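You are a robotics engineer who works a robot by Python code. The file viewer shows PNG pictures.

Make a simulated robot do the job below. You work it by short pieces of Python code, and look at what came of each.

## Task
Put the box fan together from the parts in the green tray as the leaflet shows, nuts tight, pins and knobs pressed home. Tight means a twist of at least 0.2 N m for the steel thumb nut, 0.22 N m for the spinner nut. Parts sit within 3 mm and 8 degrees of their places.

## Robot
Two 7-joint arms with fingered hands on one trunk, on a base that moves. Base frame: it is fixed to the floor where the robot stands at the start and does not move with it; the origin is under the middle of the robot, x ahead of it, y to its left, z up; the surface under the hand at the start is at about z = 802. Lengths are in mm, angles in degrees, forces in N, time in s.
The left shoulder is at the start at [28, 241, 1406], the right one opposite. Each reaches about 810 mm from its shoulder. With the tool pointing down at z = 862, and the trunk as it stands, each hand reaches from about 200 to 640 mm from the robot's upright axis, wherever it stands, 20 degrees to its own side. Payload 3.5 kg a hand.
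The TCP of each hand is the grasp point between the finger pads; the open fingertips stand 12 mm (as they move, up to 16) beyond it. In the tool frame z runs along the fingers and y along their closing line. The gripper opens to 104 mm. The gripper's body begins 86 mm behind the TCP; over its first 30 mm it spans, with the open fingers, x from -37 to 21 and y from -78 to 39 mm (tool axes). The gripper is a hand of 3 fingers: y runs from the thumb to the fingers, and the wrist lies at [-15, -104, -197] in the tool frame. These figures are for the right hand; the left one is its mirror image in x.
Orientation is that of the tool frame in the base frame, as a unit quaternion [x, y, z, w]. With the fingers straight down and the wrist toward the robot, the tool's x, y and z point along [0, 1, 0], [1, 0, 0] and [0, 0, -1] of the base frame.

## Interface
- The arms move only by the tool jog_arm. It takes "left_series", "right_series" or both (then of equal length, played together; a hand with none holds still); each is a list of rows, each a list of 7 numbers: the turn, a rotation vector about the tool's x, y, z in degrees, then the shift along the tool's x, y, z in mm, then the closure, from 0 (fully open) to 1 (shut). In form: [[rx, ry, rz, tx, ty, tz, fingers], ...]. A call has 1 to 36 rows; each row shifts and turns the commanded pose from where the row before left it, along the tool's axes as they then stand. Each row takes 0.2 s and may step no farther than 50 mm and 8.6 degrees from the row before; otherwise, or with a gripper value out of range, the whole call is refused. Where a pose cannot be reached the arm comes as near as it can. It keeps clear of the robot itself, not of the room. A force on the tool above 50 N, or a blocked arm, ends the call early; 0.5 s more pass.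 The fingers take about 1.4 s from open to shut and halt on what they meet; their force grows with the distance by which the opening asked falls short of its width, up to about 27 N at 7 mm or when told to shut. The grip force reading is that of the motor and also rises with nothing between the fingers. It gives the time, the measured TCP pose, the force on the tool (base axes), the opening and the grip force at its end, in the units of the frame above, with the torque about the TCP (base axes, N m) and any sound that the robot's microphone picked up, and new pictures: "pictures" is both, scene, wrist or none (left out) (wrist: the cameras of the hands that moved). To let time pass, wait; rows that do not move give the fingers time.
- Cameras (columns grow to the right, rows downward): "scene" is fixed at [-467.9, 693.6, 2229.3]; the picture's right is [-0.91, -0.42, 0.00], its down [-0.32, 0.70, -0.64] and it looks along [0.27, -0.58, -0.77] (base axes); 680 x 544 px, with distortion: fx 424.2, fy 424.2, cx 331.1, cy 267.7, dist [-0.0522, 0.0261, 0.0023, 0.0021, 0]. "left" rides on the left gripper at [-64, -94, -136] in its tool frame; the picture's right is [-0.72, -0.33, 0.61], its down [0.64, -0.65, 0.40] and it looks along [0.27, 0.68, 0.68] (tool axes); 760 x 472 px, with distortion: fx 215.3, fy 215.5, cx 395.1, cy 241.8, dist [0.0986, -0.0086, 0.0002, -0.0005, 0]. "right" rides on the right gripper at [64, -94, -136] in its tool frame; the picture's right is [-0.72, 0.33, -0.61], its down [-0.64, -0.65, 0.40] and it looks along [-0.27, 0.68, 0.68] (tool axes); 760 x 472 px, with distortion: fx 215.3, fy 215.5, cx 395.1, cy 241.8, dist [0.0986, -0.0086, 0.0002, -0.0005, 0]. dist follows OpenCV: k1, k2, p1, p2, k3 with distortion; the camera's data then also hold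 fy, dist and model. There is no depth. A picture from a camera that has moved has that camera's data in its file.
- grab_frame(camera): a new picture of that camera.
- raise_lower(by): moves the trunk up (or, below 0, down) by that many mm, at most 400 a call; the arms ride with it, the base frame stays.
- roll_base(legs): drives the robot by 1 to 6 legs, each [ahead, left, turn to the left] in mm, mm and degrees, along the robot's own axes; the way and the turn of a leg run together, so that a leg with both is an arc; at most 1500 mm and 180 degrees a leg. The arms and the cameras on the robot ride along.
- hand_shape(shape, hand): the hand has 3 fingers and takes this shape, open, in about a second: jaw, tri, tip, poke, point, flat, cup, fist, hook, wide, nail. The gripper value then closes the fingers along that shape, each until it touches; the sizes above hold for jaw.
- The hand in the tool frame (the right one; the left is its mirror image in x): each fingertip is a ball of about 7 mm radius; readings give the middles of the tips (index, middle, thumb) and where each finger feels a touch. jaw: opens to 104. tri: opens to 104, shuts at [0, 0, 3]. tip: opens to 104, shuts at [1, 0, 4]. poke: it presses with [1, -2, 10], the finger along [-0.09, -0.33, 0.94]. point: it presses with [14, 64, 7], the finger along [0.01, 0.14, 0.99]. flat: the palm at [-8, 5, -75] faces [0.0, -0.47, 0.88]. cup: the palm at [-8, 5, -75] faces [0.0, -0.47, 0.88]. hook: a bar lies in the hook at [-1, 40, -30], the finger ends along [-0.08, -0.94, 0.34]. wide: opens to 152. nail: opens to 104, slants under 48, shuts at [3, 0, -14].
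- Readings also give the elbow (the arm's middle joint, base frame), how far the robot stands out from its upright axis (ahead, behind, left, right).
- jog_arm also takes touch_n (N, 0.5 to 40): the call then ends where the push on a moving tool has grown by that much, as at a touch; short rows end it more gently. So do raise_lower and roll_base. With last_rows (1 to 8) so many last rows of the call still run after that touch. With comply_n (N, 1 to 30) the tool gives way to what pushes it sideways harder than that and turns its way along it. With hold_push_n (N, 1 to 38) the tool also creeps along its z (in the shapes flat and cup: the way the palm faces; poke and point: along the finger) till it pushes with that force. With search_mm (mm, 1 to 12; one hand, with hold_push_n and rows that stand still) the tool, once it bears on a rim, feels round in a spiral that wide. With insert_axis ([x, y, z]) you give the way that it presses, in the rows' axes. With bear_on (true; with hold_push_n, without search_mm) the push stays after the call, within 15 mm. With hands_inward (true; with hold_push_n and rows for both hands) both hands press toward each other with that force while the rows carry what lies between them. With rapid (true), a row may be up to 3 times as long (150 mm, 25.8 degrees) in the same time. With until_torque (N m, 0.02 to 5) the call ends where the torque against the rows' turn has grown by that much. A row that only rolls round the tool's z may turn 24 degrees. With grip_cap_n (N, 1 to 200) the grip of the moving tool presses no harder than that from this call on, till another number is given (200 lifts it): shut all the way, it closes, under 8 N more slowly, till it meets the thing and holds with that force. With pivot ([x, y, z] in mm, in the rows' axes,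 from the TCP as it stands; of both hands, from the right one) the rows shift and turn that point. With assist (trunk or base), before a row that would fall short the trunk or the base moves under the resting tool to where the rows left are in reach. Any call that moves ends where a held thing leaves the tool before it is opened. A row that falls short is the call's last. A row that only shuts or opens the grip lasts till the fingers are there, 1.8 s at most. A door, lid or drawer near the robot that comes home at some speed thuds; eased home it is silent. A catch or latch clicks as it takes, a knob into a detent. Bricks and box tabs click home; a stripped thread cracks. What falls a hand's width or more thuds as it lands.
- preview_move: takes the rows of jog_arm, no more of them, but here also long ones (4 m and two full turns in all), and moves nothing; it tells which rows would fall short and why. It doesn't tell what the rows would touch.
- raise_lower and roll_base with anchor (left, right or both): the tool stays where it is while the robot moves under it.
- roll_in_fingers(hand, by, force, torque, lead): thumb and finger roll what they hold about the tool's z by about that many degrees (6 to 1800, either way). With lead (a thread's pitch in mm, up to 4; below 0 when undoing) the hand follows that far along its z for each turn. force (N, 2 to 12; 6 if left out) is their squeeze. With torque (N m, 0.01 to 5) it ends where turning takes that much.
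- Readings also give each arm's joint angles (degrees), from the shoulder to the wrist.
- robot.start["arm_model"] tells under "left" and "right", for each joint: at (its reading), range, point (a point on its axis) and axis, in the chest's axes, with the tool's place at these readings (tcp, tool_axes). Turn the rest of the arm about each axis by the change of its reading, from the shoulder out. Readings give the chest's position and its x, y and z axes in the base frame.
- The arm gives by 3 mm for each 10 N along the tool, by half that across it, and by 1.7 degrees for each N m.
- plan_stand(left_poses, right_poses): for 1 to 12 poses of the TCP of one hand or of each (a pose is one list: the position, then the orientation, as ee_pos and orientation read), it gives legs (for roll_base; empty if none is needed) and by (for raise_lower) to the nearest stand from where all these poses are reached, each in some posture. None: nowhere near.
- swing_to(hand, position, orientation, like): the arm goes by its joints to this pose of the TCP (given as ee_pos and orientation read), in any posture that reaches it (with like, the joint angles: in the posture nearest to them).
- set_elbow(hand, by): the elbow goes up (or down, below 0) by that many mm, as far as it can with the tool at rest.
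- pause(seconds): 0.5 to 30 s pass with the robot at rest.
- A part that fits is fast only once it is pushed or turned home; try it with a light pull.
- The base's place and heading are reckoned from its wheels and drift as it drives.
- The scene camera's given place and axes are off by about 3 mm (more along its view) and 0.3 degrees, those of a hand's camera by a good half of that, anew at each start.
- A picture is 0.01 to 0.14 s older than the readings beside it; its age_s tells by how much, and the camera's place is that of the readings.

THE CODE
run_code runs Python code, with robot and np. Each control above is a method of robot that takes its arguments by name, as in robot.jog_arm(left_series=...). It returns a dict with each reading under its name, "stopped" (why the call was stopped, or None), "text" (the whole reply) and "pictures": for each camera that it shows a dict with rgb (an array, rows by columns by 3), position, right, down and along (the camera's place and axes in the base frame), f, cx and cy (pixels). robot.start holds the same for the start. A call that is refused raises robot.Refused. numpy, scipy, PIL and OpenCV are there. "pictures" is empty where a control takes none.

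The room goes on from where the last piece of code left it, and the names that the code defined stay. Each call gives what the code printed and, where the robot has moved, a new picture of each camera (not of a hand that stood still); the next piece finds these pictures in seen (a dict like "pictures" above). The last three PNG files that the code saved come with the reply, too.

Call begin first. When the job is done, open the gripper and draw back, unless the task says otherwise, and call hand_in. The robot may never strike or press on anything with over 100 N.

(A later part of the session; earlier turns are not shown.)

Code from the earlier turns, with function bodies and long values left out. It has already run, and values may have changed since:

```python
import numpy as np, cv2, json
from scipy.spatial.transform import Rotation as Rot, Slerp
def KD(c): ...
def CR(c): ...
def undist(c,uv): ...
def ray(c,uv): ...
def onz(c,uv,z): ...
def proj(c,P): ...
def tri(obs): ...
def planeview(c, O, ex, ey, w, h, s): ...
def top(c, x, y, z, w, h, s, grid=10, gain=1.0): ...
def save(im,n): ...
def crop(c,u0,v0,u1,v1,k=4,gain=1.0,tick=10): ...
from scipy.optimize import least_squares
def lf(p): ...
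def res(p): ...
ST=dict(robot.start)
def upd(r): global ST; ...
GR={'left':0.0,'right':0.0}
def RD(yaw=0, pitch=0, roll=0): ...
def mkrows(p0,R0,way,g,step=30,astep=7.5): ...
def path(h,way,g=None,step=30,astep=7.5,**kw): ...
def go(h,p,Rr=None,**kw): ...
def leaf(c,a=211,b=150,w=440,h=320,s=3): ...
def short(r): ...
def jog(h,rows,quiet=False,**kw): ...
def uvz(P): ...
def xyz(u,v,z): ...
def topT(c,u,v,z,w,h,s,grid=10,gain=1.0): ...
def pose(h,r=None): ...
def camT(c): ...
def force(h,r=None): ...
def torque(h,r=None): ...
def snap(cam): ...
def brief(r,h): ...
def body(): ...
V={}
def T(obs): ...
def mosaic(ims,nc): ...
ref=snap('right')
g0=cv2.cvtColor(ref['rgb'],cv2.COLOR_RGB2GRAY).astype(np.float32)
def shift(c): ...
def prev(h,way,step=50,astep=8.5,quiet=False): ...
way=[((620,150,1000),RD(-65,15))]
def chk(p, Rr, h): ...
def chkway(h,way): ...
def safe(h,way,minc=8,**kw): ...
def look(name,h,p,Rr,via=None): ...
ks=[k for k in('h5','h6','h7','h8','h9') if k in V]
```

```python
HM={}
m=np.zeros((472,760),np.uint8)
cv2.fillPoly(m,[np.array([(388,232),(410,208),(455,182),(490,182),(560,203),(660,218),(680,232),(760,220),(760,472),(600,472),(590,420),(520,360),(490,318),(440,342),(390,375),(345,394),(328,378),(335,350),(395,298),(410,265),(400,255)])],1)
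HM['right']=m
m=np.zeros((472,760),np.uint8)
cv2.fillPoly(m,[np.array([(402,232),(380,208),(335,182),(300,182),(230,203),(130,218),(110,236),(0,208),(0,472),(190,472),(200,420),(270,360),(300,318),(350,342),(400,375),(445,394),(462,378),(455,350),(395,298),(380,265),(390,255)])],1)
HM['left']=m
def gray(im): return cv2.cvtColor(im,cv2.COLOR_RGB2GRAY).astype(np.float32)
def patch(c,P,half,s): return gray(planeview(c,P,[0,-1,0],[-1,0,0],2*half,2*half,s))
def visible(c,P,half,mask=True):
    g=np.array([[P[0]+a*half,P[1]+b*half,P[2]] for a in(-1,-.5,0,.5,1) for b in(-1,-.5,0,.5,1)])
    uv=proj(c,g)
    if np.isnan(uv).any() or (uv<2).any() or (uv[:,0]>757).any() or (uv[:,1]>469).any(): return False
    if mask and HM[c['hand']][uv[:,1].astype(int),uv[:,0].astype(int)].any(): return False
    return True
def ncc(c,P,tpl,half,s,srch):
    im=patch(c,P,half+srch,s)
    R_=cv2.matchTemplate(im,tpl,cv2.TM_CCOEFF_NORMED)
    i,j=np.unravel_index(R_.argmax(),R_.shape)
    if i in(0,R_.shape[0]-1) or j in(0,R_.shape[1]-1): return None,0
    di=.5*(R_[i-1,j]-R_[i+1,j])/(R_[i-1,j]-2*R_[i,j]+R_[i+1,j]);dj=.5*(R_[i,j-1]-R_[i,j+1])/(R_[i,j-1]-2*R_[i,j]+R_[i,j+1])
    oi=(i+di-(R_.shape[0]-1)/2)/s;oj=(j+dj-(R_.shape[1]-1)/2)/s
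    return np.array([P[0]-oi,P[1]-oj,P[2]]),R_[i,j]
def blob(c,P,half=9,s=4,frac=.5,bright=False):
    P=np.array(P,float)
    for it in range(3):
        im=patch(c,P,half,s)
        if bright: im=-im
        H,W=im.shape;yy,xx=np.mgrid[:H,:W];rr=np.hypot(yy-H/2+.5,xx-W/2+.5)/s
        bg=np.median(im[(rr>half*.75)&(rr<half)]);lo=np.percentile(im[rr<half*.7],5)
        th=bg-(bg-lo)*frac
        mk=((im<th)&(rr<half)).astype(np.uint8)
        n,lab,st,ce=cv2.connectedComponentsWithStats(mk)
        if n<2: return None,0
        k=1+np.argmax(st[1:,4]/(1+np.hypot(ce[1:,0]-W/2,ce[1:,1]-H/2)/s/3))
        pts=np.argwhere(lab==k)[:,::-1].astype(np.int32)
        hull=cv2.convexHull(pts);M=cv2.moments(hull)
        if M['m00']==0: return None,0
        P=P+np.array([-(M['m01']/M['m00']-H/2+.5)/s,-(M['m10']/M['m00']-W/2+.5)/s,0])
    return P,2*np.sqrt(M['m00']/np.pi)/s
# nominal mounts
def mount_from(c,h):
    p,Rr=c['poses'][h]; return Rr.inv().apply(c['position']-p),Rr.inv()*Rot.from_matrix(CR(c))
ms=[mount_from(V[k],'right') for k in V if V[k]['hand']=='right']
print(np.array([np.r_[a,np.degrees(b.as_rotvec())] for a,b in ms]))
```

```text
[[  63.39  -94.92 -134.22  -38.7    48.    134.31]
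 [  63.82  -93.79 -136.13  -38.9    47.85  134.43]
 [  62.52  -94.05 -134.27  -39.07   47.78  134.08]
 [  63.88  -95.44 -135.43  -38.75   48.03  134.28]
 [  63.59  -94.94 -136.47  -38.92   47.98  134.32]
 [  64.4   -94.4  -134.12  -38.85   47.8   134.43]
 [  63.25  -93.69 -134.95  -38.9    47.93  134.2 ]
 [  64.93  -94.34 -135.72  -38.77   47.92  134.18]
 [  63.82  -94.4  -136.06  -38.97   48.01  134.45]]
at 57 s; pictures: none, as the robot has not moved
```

```python
NOM={'right':(np.mean([a for a,b in ms],0),Rot.concatenate([b for a,b in ms]).mean())}
Mx=np.diag([-1,1,1.])
NOM['left']=(Mx@NOM['right'][0],Rot.from_matrix(Mx@NOM['right'][1].as_matrix()@np.diag([-1,1,1.])))
print(NOM['left'][0],NOM['left'][1].as_matrix().T,mount_from(V['l1'],'left')[0])
MNT=dict(NOM)
def toolprior(c):
    h=c['hand'];p,Rr=c['poses'][h]
    Rc=Rot.from_matrix(CR(c.get('raw',c)))*NOM[h][1].inv()
    Rm=Rot.concatenate([Rr,Rc]).mean()
    pc=np.array(c.get('raw',c)['position'])-Rm.apply(NOM[h][0])
    return .6*p+.4*pc,Rm
def setcam(c,p,Rr,mnt=None):
    mnt=mnt or MNT[c['hand']]
    d=dict(c); 
    if 'raw' not in d: d['raw']={k:c[k] for k in('position','right','down','along')}
    M=(Rr*mnt[1]).as_matrix()
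    d['position']=p+Rr.apply(mnt[0]);d['right'],d['down'],d['along']=M[:,0],M[:,1],M[:,2]
    d['tool']=(p,Rr)
    return d
LM={}  # name -> dict(P, kind, half, tpl)
HC=np.array([633,-221.,807])
for i,(a,b,hf) in enumerate([(34,0,14),(-34,0,14),(22,28,14),(22,-28,14),(-22,28,14),(-22,-28,14)]+[(93*np.cos(t),93*np.sin(t),14) for t in np.radians([0,30,60,120,150,180,210,240,300,330])]):
    LM['f%d'%i]=dict(P=HC+[a,b,0],kind='t',half=hf)
for n,P in dict(FL=(534,-122,895),FR=(534,-322,895),BL=(783,-122,895),BR=(783,-322,895)).items(): LM[n]=dict(P=np.array(P,float),kind='b',half=9)
def observe(c,names,srch=3.4,thr=.75):
    ob={}
    for n in names:
        l=LM[n]
        if not visible(c,l['P'],l['half']*(1 if l['kind']=='t' else .7)): continue
        if l['kind']=='t':
            Q,sc=ncc(c,l['P'],l['tpl'],l['half'],2.5,srch if 'srch' not in l else l['srch'])
            if Q is None or sc<thr: continue
        else:
            Q,dm=blob(c,l['P'],l['half'])
            if Q is None or np.linalg.norm(Q-l['P'])>7 or not(l.get('d',8)*.7<dm<l.get('d',8)*1.35): continue
        ob[n]=proj(c,Q)
    return ob
def BA(keys,obs,h,freeM=True):
    names=sorted({n for k in keys for n in obs[k] if sum(n in obs[j] for j in keys)>=2})
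    pri=[toolprior(V[k]) for k in keys]
    def unpack(x):
        mnt=(NOM[h][0]+x[:3],NOM[h][1]*Rot.from_rotvec(np.radians(x[3:6])))
        cs={k:setcam(V[k],pri[i][0]+x[6+6*i:9+6*i],pri[i][1]*Rot.from_rotvec(np.radians(x[9+6*i:12+6*i])),mnt) for i,k in enumerate(keys)}
        Ps={n:x[6+6*len(keys)+3*j:9+6*len(keys)+3*j] for j,n in enumerate(names)}
        return mnt,cs,Ps
    def f(x):
        mnt,cs,Ps=unpack(x);r=[x[:3]/1.7,x[3:6]/.17]
        for i,k in enumerate(keys):
            r+=[x[6+6*i:9+6*i]/.5,x[9+6*i:12+6*i]/.12]
            ns=[n for n in obs[k] if n in Ps]
            if ns: r.append(np.nan_to_num((proj(cs[k],np.array([Ps[n] for n in ns]))-np.array([obs[k][n] for n in ns])).ravel()/.25))
        return np.concatenate(r)
    x0=np.r_[np.zeros(6+6*len(keys)),np.concatenate([LM[n]['P'] for n in names])]
    s=least_squares(f,x0,loss='soft_l1',f_scale=2,max_nfev=30)
    mnt,cs,Ps=unpack(s.x)
    C=np.linalg.inv(s.jac.T@s.jac)
    print('mount',s.x[:6],'sd',np.sqrt(np.diag(C))[:6])
    for i,k in enumerate(keys):
        ns=[n for n in obs[k] if n in Ps]
        e=proj(cs[k],np.array([Ps[n] for n in ns]))-np.array([obs[k][n] for n in ns])
        print(k,len(ns),'rms %.2f'%np.sqrt((e**2).mean()),s.x[6+6*i:12+6*i])
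    return mnt,cs,Ps
keys=['h%d'%i for i in range(1,10)]
for k in keys: V[k]=setcam(V[k],*toolprior(V[k]))
for it in range(2):
    for n,l in LM.items():
        if l['kind']=='t': l['tpl']=patch(V['h3'],l['P'],l['half'],2.5)
    obs={k:observe(V[k],LM) for k in keys}
    mnt,cs,Ps=BA(keys,obs,'right')
    V.update(cs);MNT['right']=mnt
    for n in Ps: LM[n]['P']=Ps[n]
for n in Ps: print(n,Ps[n])
```

```text
[ -63.73  -94.44 -135.26] [[-0.72 -0.33  0.61]
 [ 0.64 -0.65  0.4 ]
 [ 0.27  0.68  0.68]] [ -64.14  -95.3  -136.79]
mount [-0.32  1.38  0.99 -0.23 -0.08  0.04] sd [0.53 0.6  1.33 0.12 0.1  0.11]
h1 19 rms 0.77 [-0.15 -0.18 -0.1  -0.   -0.09  0.1 ]
h2 16 rms 0.18 [-0.35  0.33 -0.33  0.08  0.11  0.05]
h3 19 rms 0.12 [-0.07  0.3   0.02 -0.01  0.03 -0.04]
h4 12 rms 0.21 [-0.33 -0.19 -0.19  0.03  0.02  0.04]
h5 14 rms 0.13 [ 0.48 -0.12  0.19 -0.06  0.02 -0.  ]
h6 19 rms 0.09 [-0.09 -0.35 -0.03  0.08 -0.04 -0.07]
h7 14 rms 0.05 [ 0.19  0.31  0.34 -0.05  0.04  0.03]
h8 17 rms 0.07 [ 0.26  0.09 -0.12 -0.01 -0.08 -0.  ]
h9 16 rms 0.11 [ 0.09 -0.17  0.23  0.05 -0.   -0.04]
mount [-0.09  1.32  1.27 -0.24 -0.04  0.03] sd [0.51 0.59 1.36 0.12 0.1  0.11]
h1 19 rms 0.71 [-0.22 -0.16 -0.12 -0.02 -0.1   0.11]
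h2 16 rms 0.19 [-0.3   0.33 -0.42  0.08  0.1   0.06]
h3 19 rms 0.16 [-0.07  0.31  0.08  0.01  0.03 -0.02]
h4 12 rms 0.24 [-0.39 -0.19 -0.16  0.03  0.02  0.03]
h5 14 rms 0.08 [ 0.51 -0.14  0.21 -0.06  0.01 -0.01]
h6 19 rms 0.13 [-0.12 -0.32 -0.08  0.07 -0.04 -0.04]
h7 14 rms 0.08 [ 0.26  0.28  0.27 -0.03  0.05  0.01]
h8 17 rms 0.08 [ 0.35  0.13 -0.1   0.01 -0.06 -0.01]
h9 17 rms 0.11 [ 0.02 -0.23  0.31  0.01 -0.03 -0.05]
BL [ 780.44 -122.3   895.62]
BR [ 782.99 -318.74  894.82]
FL [ 534.56 -123.39  894.99]
FR [ 535.2  -319.85  894.07]
f0 [ 667.65 -220.83  804.77]
f1 [ 599.75 -220.62  804.55]
f10 [ 553.05 -173.85  804.83]
f11 [ 540.89 -220.51  804.73]
f12 [ 552.98 -267.08  804.51]
f13 [ 586.95 -301.46  803.35]
f14 [ 680.9  -301.59  804.16]
f15 [ 714.85 -267.54  804.2 ]
f2 [ 655.49 -192.8   804.91]
f3 [ 656.08 -248.83  804.07]
f4 [ 611.79 -192.71  804.76]
f5 [ 611.8  -248.72  804.43]
f6 [ 726.23 -221.06  804.66]
f7 [ 714.16 -174.68  805.02]
f8 [ 679.62 -140.59  805.26]
f9 [ 587.26 -140.13  805.21]
at 57 s; pictures: none, as the robot has not moved
```

```python
ks=['h1','h2','h3','h5','h6','h7','h8','h9']
save(mosaic([top(V[k],636,-156,809,50,50,7,10,1.4) for k in ks]+[top(V[k],636,-285,809,50,50,7,10,1.4) for k in ks],4),'a.png')
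save(mosaic([top(V[k],775,-220,872,160,70,4.5,10,1.5) for k in ['h1','h5','h6','h9']],2),'b.png')
```

```text
at 57 s; pictures: a.png, b.png
```

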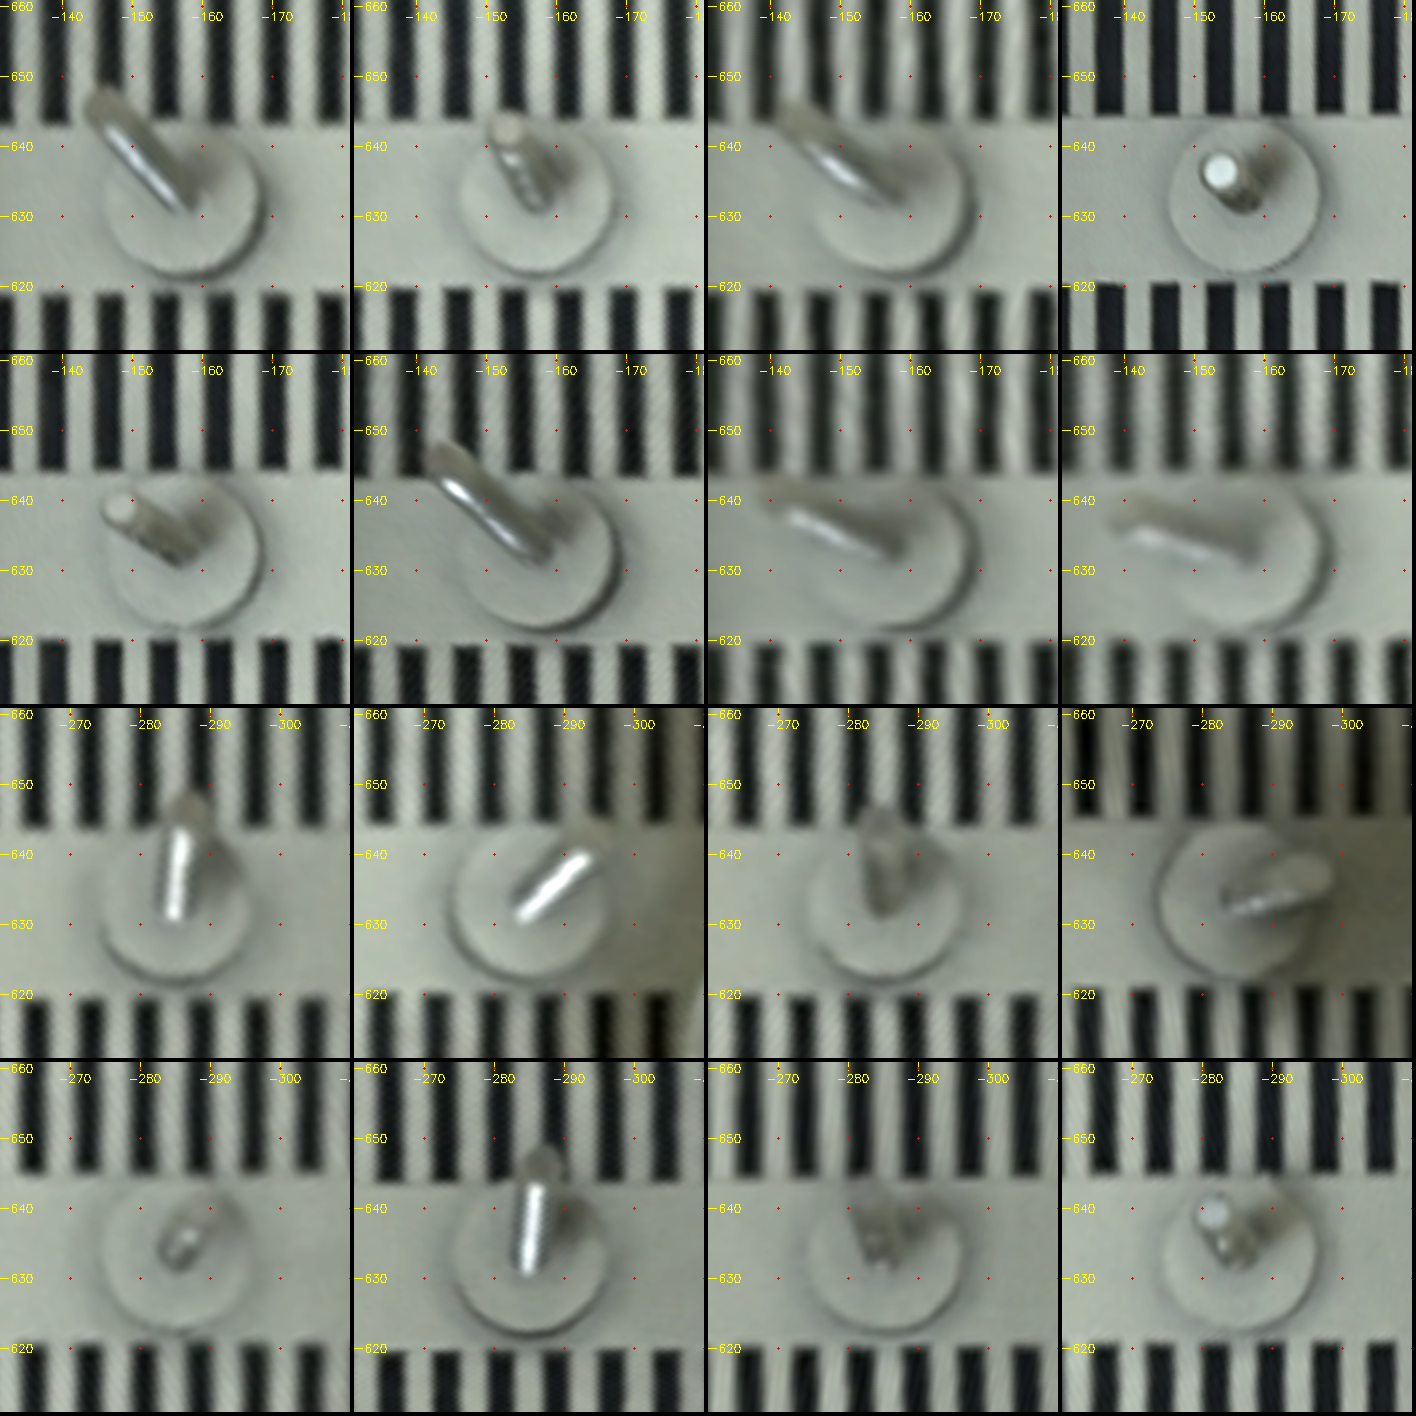

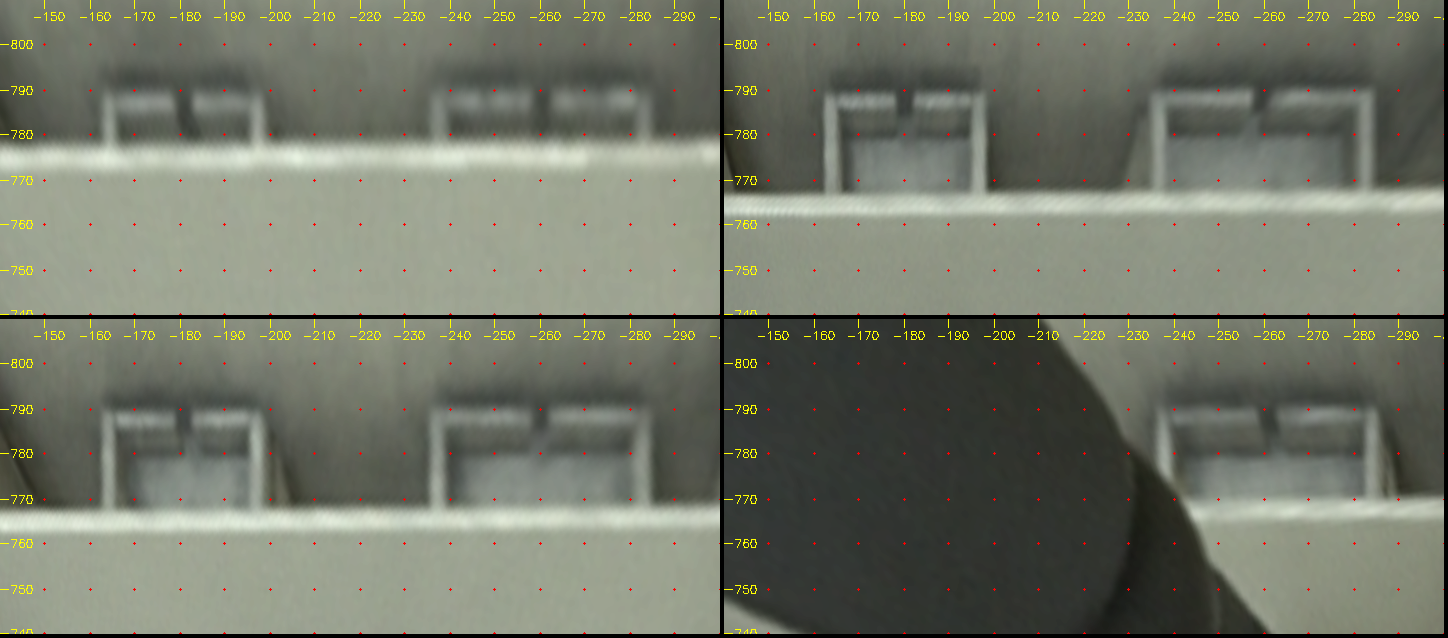

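```python
safe('left',[((560,260,1000),RD(0,0))])
look('t1','right',(640,-100,945),RD(20),via=[((640,-200,945),RD(40))])
look('t2','right',(730,-70,940),RD(20))
look('t3','right',(740,-40,935),RD(-15))
look('t4','right',(735,-30,930),RD(50))
body()
ks=[k for k in('t1','t2','t3','t4') if k in V]
save(mosaic([V[k]['rgb'] for k in ks],2),'a.png')
```

```text
t58.5 left p [559.9 259.4 998.9] yaw 0.4 z [-0.005, -0.003, -1.0] F [-0.6 -0.3 -0.2] T [0.02 0.   0.02] w 103.8 gf 0.1 el [ 241.  369. 1047.] 
t61.1 right p [ 639.5 -100.9  945.5] yaw 19.7 z [-0.005, -0.001, -1.0] F [ 0.9  0.6 -0.3] T [-0.01 -0.01 -0.01] w 103.7 gf 0.0 el [ 382. -343. 1024.] 
t62.9 right p [730.6 -68.7 941. ] yaw 19.9 z [-0.005, -0.001, -1.0] F [ 0.5 -0.2  0. ] T [0.03 0.03 0.02] w 103.7 gf 0.1 el [ 447. -311. 1070.] 
t64.9 right p [739.1 -39.9 937. ] yaw -14.7 z [0.001, 0.001, -1.0] F [-1.   0.5  0.4] T [ 0.   -0.02  0.02] w 103.7 gf 0.1 el [ 460. -248. 1090.] 
t4 skipped clearance -15
base [188.9 -57.8] 0.0 chest [ 215.83  -58.24 1286.7 ] [0.0706, -0.0131, 0.9974] out [623.0, 240.0, 500.0, 300.0] trunk [-381.0, 373.0]
 L [-1.5, 37.2, 8.5, 139.4, 32.8, -93.1, 22.9]  R [51.1, -5.3, -55.3, 70.9, 1.0, -88.7, 66.8]
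at 65 s; pictures: scene, right, left, a.png
```

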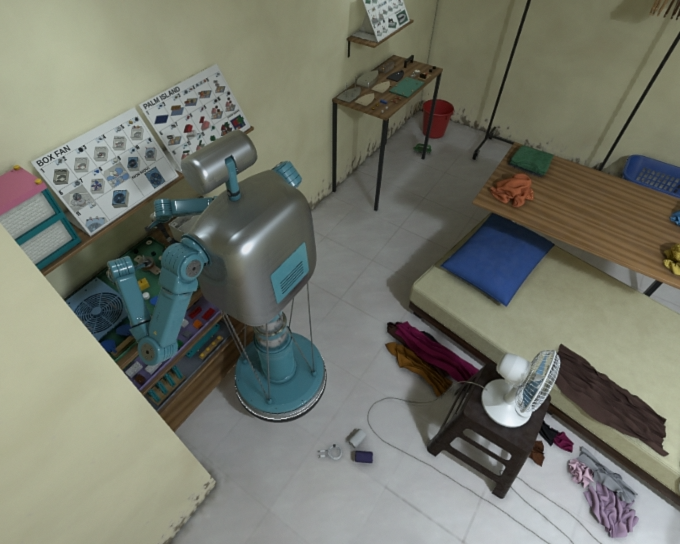

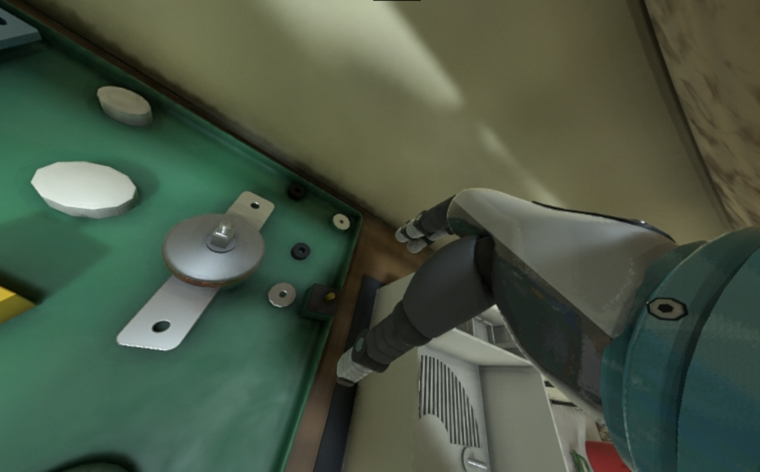

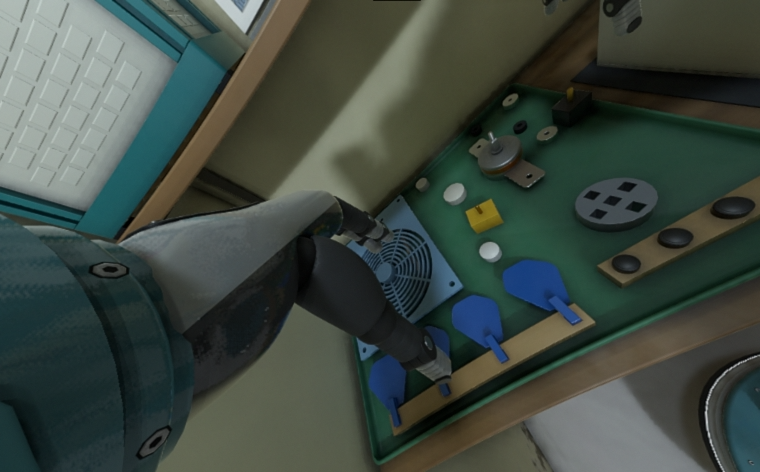

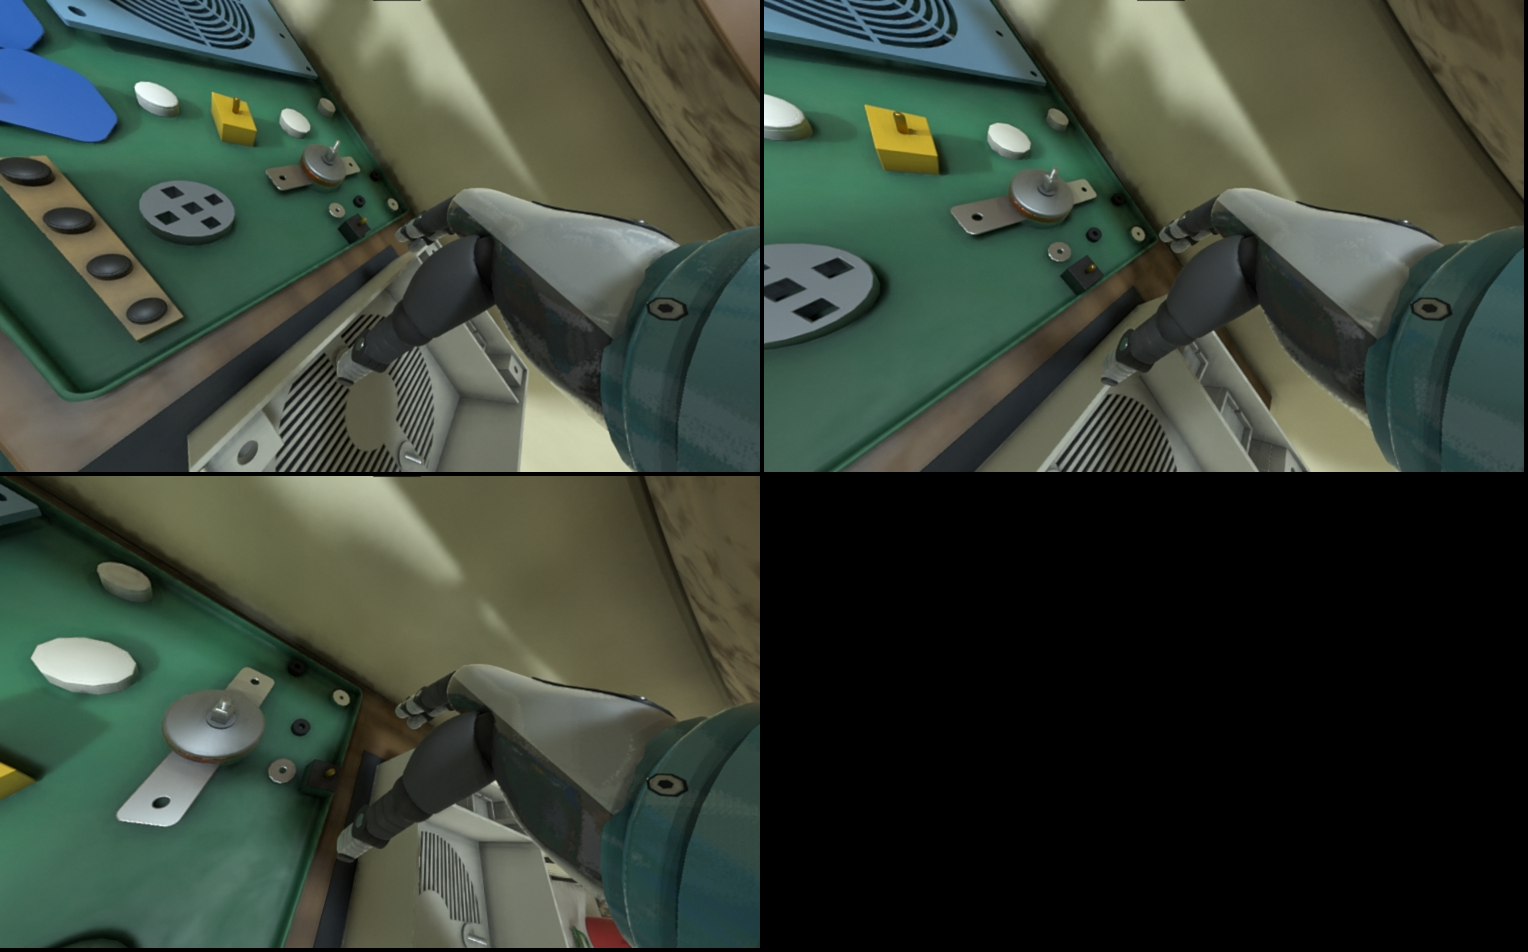

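```python
_snap0=snap
def snap(cam):
    c=_snap0(cam)
    if cam!='scene': c=setcam(c,*toolprior(c))
    return c
for k in('t1','t2','t3','l1'): V[k]=setcam(V[k],*toolprior(V[k]))
def triblob(ks,P,half=7,**kw):
    P=np.array(P,float)
    for it in range(3):
        ob=[];ds=[]
        for k in ks:
            c=V[k] if isinstance(k,str) else k
            Q,d=blob(c,P,half,**kw)
            if Q is not None: ob.append((c,proj(c,Q)));ds.append(round(d,1))
        P,e=tri(ob)
    return np.round(P,1),e,ds
ks=['h2','h4','t1','t2','t3']
print('nutA',triblob(ks,(747,15,815),8))
print('nutB',triblob(ks,(872,-14,815),8))
print('motorF',triblob(['h4','t1','t2','t3'],(701,83,816),9))
print('motorB',triblob(ks,(833,85,816),9))
print('hub',triblob(['h3','h4','t1','h8'],(594,62,826),10))
save(mosaic([top(V[k],805,20,814,150,190,4.7,10,1.7) for k in ['t2','t3']],2),'a.png')
save(mosaic([top(V[k],745,170,825,110,250,4.2,10,1.3) for k in ['t1','t2','l1']],3),'b.png')
```

```text
nutA (array([744.6,  11.6, 815.2]), [0.3, 0.1, 0.7, 0.8, 0.2], [np.float64(5.3), np.float64(4.9), np.float64(5.0), np.float64(5.4), np.float64(6.0)])
nutB (array([868.4, -17.7, 815.6]), [0.3, 0.1, 0.5, 0.4, 0.2], [np.float64(5.6), np.float64(5.9), np.float64(6.2), np.float64(5.7), np.float64(5.6)])
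motorF (array([696.9,  76.3, 820. ]), [0.3, 0.8, 0.8, 1.0], [np.float64(6.7), np.float64(6.4), np.float64(6.8), np.float64(7.7)])
motorB (array([825.7,  77.6, 819.5]), [0.2, 0.1, 0.6, 0.6, 0.2], [np.float64(6.6), np.float64(6.5), np.float64(6.4), np.float64(6.5), np.float64(6.9)])
hub (array([596.8,  56.9, 826.8]), [0.4, 0.2, 0.2], [np.float64(11.0), np.float64(11.6), np.float64(10.6)])
at 65 s; pictures: a.png, b.png
```

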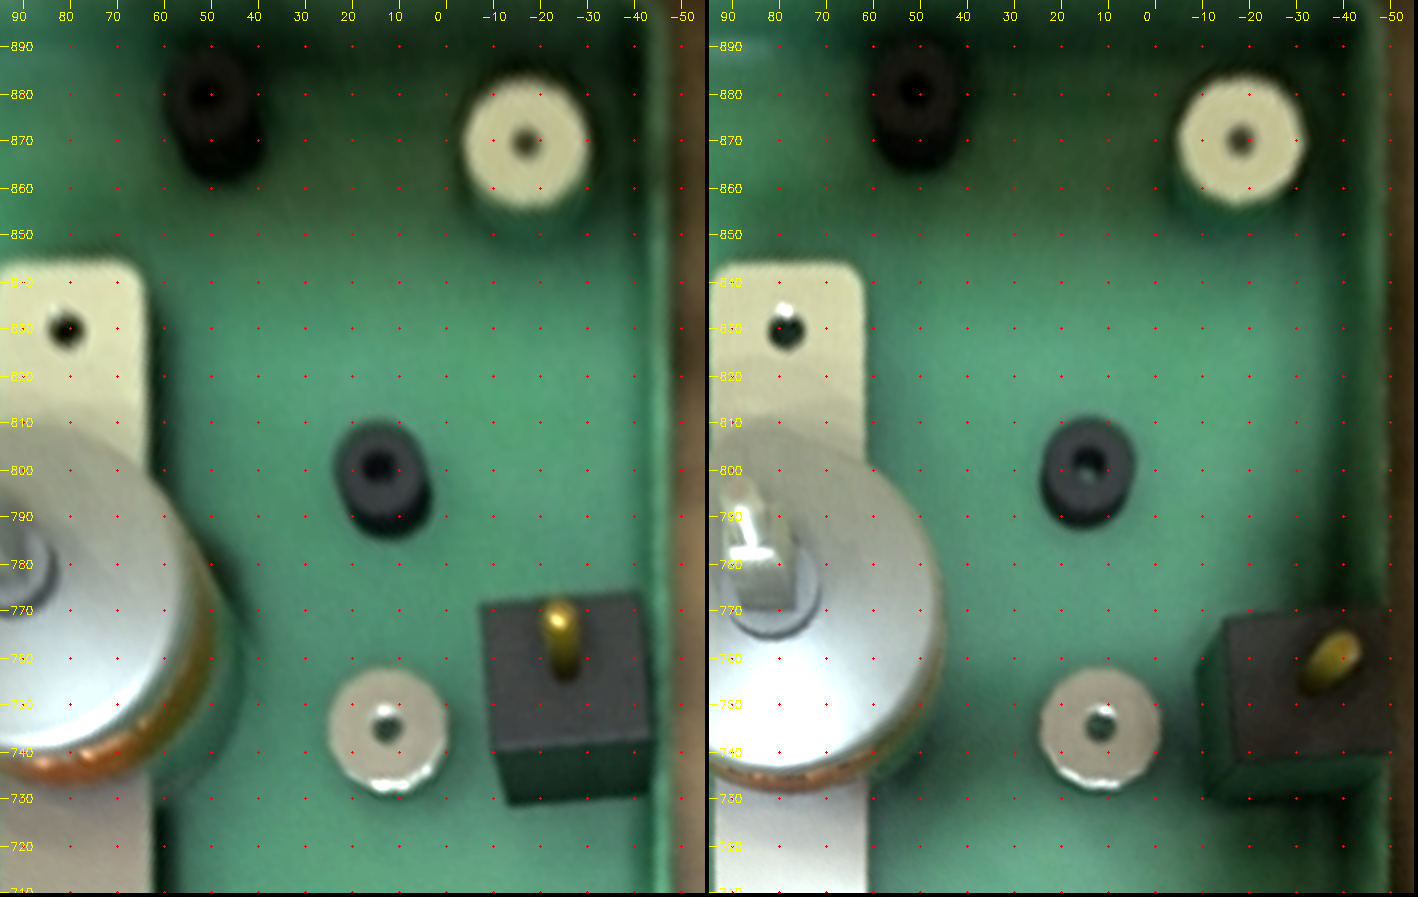

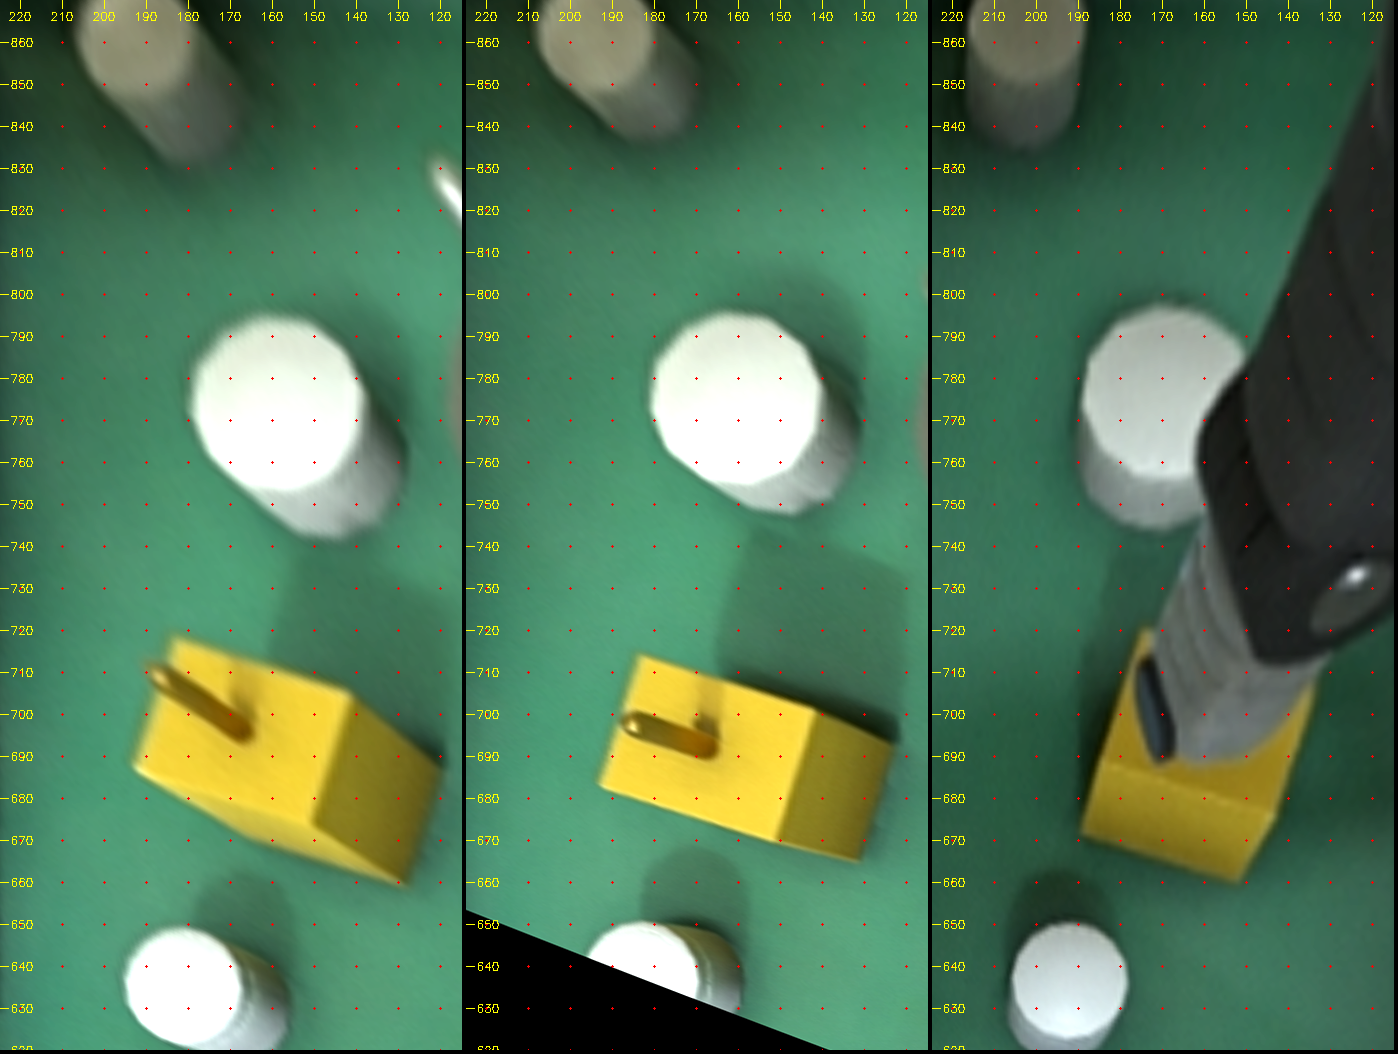

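```python
ks=['h2','h4','t1','t2','t3']
print('gromA',triblob(ks,(799,14,817),7))
print('gromB',triblob(ks,(877,50,817),7))
def grip(h,g,n=1,**kw): return jog(h,[[0,0,0,0,0,0,float(g)]]*n,**kw)
def shape(h,s):
    r=upd(robot.hand_shape(shape=s,hand=h));GR[h]=0.0;return r
safe('right',[((700,-20,930),RD(0))])
FT={};ims=[]
for sh in('jaw','tri','tip','nail'):
    shape('right',sh);FT[sh]=[]
    for g in(0.0,0.4,0.55,0.7,0.8,0.9):
        r=grip('right',g,quiet=True)
        FT[sh].append((g,r['right_grip_width'],np.array(r['right_fingertips'])))
        print(sh,g,r['right_grip_width'],r['right_fingertips'])
        if g==0.8: ims.append(crop(snap('right'),300,190,520,390,3,1.3,20))
shape('right','jaw')
save(mosaic(ims,2),'a.png')
```

```text
gromA (array([801.7,  14. , 813.4]), [0.3, 0.0, 0.4, 0.6, 0.5], [np.float64(6.7), np.float64(6.3), np.float64(6.4), np.float64(6.7), np.float64(6.0)])
gromB (array([881.2,  51.1, 813.1]), [0.2, 0.1, 0.4, 0.4, 0.2], [np.float64(6.7), np.float64(6.5), np.float64(6.5), np.float64(6.3), np.float64(7.2)])
t66.4 right p [700.9 -20.9 929.1] yaw 0.0 z [0.001, -0.006, -1.0] F [ 0.1 -0.3 -0.1] T [-0.    0.01  0.01] w 103.7 gf 0.1 el [ 460. -275. 1082.] 
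jaw 0.0 103.7 [[6.7, 57.7, 3.0], [-11.3, 60.3, 4.2], [-0.3, -58.4, 2.1]]
jaw 0.4 62.1 [[6.2, 37.6, 4.4], [-11.2, 37.5, 3.7], [0.0, -37.0, 3.1]]
jaw 0.55 46.7 [[5.9, 30.9, 4.0], [-11.2, 31.5, 3.2], [0.3, -32.0, 3.2]]
jaw 0.7 30.0 [[5.9, 18.4, 3.5], [-11.4, 20.6, 4.0], [0.6, -17.6, 2.4]]
jaw 0.8 20.6 [[6.1, 16.8, 3.7], [-10.9, 17.7, 4.1], [-0.1, -17.6, 2.9]]
jaw 0.9 10.8 [[5.8, 9.1, 2.9], [-11.0, 10.2, 3.2], [-0.7, -9.0, 1.9]]
tri 0.0 97.0 [[9.3, 57.4, 3.7], [-9.1, 59.4, 3.7], [0.0, -59.2, 2.9]]
tri 0.4 61.1 [[9.0, 38.2, 4.2], [-8.0, 38.6, 3.7], [-0.3, -38.3, 2.4]]
tri 0.55 44.7 [[8.5, 30.2, 3.8], [-9.0, 30.7, 4.6], [0.5, -30.5, 3.7]]
tri 0.7 28.2 [[7.8, 22.2, 4.5], [-9.2, 22.8, 4.5], [0.0, -22.5, 2.9]]
tri 0.8 20.1 [[8.5, 14.7, 3.2], [-9.4, 15.9, 3.3], [1.6, -12.1, 1.9]]
tri 0.9 12.1 [[7.9, 10.4, 3.3], [-9.3, 11.2, 2.7], [0.9, -8.0, 1.5]]
tip 0.0 99.1 [[0.4, 57.9, 1.7], [-8.6, -3.7, -46.4], [-0.8, -59.2, 1.9]]
tip 0.4 63.6 [[-0.5, 37.6, 5.3], [-8.4, -4.1, -47.7], [0.4, -37.3, 1.8]]
tip 0.55 44.5 [[-0.5, 29.4, 3.8], [-9.6, -4.2, -47.4], [-0.2, -31.2, 3.0]]
tip 0.7 30.3 [[0.6, 21.7, 3.5], [-9.5, -4.2, -47.6], [0.0, -23.6, 3.0]]
tip 0.8 17.8 [[1.8, 8.2, 1.0], [-9.0, -4.2, -50.0], [1.5, -8.0, 1.0]]
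tip 0.9 9.4 [[0.8, 10.5, 4.8], [-8.8, -4.1, -47.0], [-0.1, -12.5, 3.0]]
nail 0.0 101.3 [[0.1, 57.9, 3.4], [-8.8, -4.1, -47.0], [-0.4, -59.8, 2.6]]
nail 0.4 62.8 [[0.5, 37.2, -3.1], [-8.3, -3.8, -47.5], [0.3, -37.5, -3.6]]
nail 0.55 38.8 [[0.2, 25.8, -13.1], [-9.4, -3.8, -49.2], [1.2, -25.5, -13.6]]
nail 0.7 31.5 [[1.7, 21.6, -14.3], [-9.0, -3.7, -46.7], [1.7, -24.3, -15.0]]
nail 0.8 20.3 [[2.7, 16.6, -14.0], [-9.1, -3.3, -48.1], [2.5, -16.7, -15.5]]
nail 0.9 9.9 [[2.9, 11.1, -13.8], [-9.7, -4.0, -47.1], [3.3, -11.7, -15.7]]
at 96 s; pictures: scene, right, a.png
```

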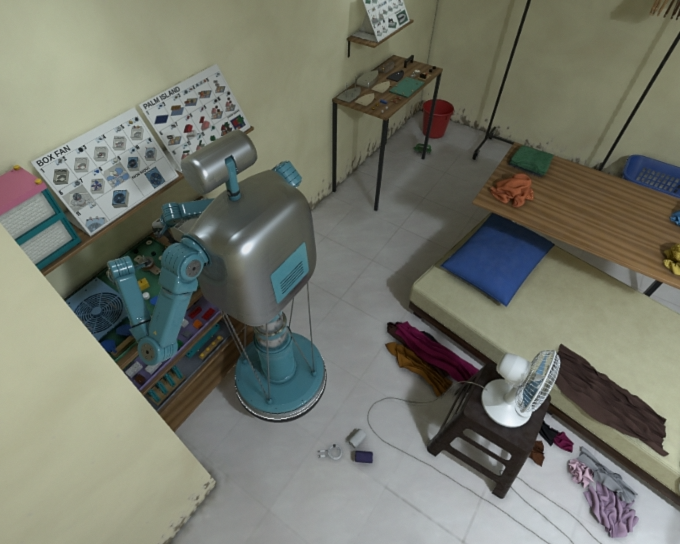

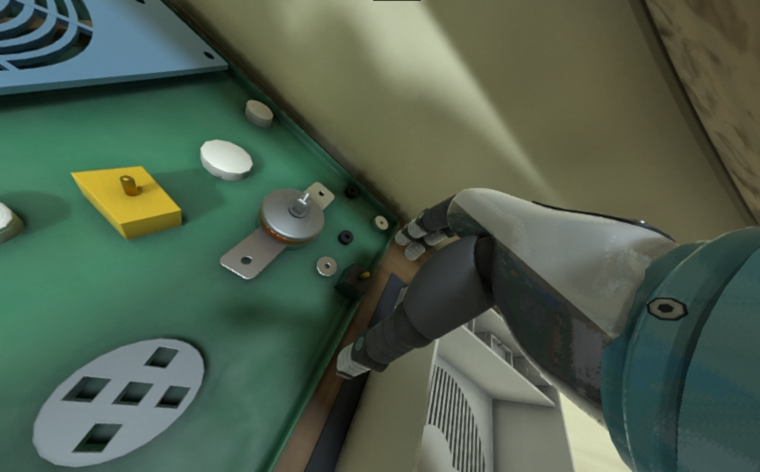

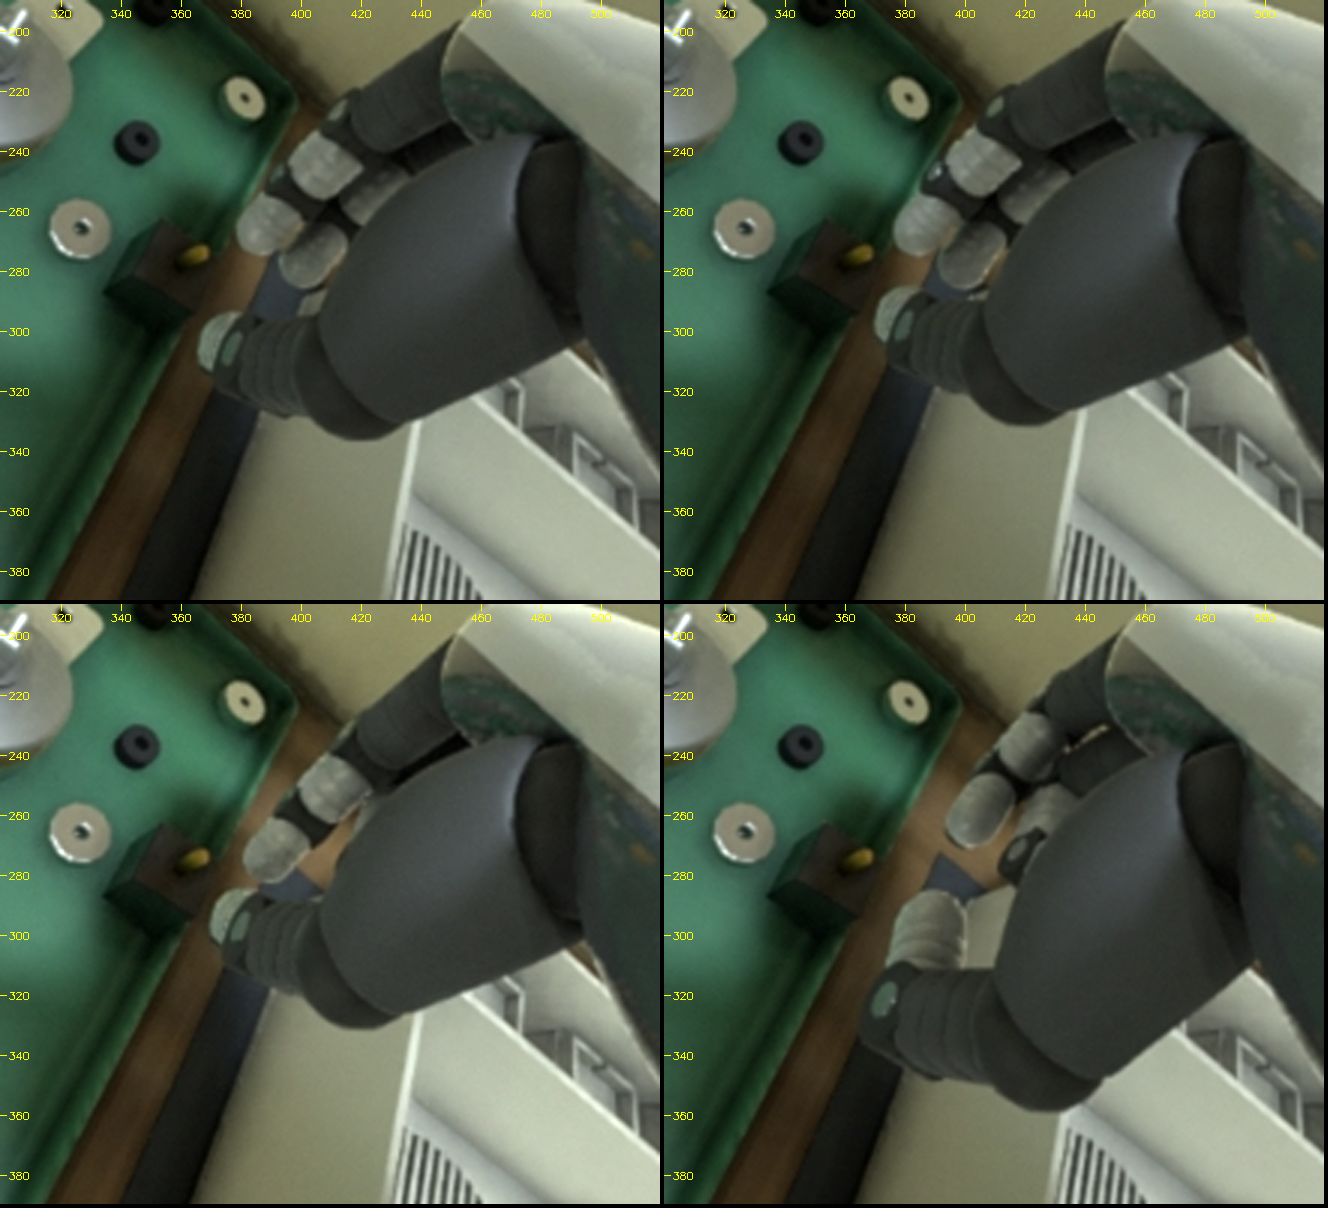

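```python
safe('right',[((660,-200,950),RD(10)),((660,-420,950),RD(20))])
safe('left',[((660,200,950),RD(0))])
r=upd(robot.raise_lower(by=-100,anchor='both'));brief(r,'left');brief(r,'right');body()
for nm,way in dict(gA=[((740,60,900),RD(0)),((801,14,816),RD(0))],gB=[((740,60,850),RD(0)),((881,51,816),RD(0))],nB=[((740,60,850),RD(0)),((868,-18,816),RD(0))],
   sL=[((640,0,940),RD(-30)),((633,-157,940),RD(-30)),((633,-157,820),RD(-30))],sR=[((640,0,940),RD(-30)),((633,-285,940),RD(-45)),((633,-285,820),RD(-45))]).items():
    print(nm,prev('left',way))
```

```text
t100.0 right p [ 660.3 -419.1  950.7] yaw 20.2 z [0.004, 0.002, -1.0] F [0.7 1.3 0.2] T [-0.02  0.03  0.01] w 103.4 gf 0.1 el [ 313. -579. 1193.] 
t101.5 left p [662.6 200.5 949. ] yaw -0.1 z [-0.003, 0.003, -1.0] F [0.5 0.2 0.1] T [-0.02 -0.02 -0.03] w 103.8 gf 0.0 el [ 326.  316. 1029.] 
t103.7 left p [661.2 201.  951.1] yaw -0.1 z [0.001, 0.002, -1.0] F [-0.4  0.3  0.3] T [0.   0.03 0.  ] w 103.8 gf 0.0 el [391. 322. 948.] 
t103.7 right p [ 660.4 -419.2  951.1] yaw 20.2 z [0.004, 0.002, -1.0] F [0.  0.5 0.2] T [ 0.   -0.02  0.05] w 103.4 gf 0.2 el [ 315. -594. 1144.] 
base [189.  -57.8] 0.0 chest [ 241.73  -58.63 1185.8 ] [0.1408, -0.026, 0.9897] out [548.0, 240.0, 450.0, 604.0] trunk [-281.0, 473.0]
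 L [31.3, 28.5, -9.2, 129.6, 26.1, -107.7, 25.4]  R [41.6, 81.2, -35.9, 117.4, 73.5, -55.1, 14.9]
gA True
gB True
nB True
sL True
sR True
at 104 s; pictures: scene, right, left
```

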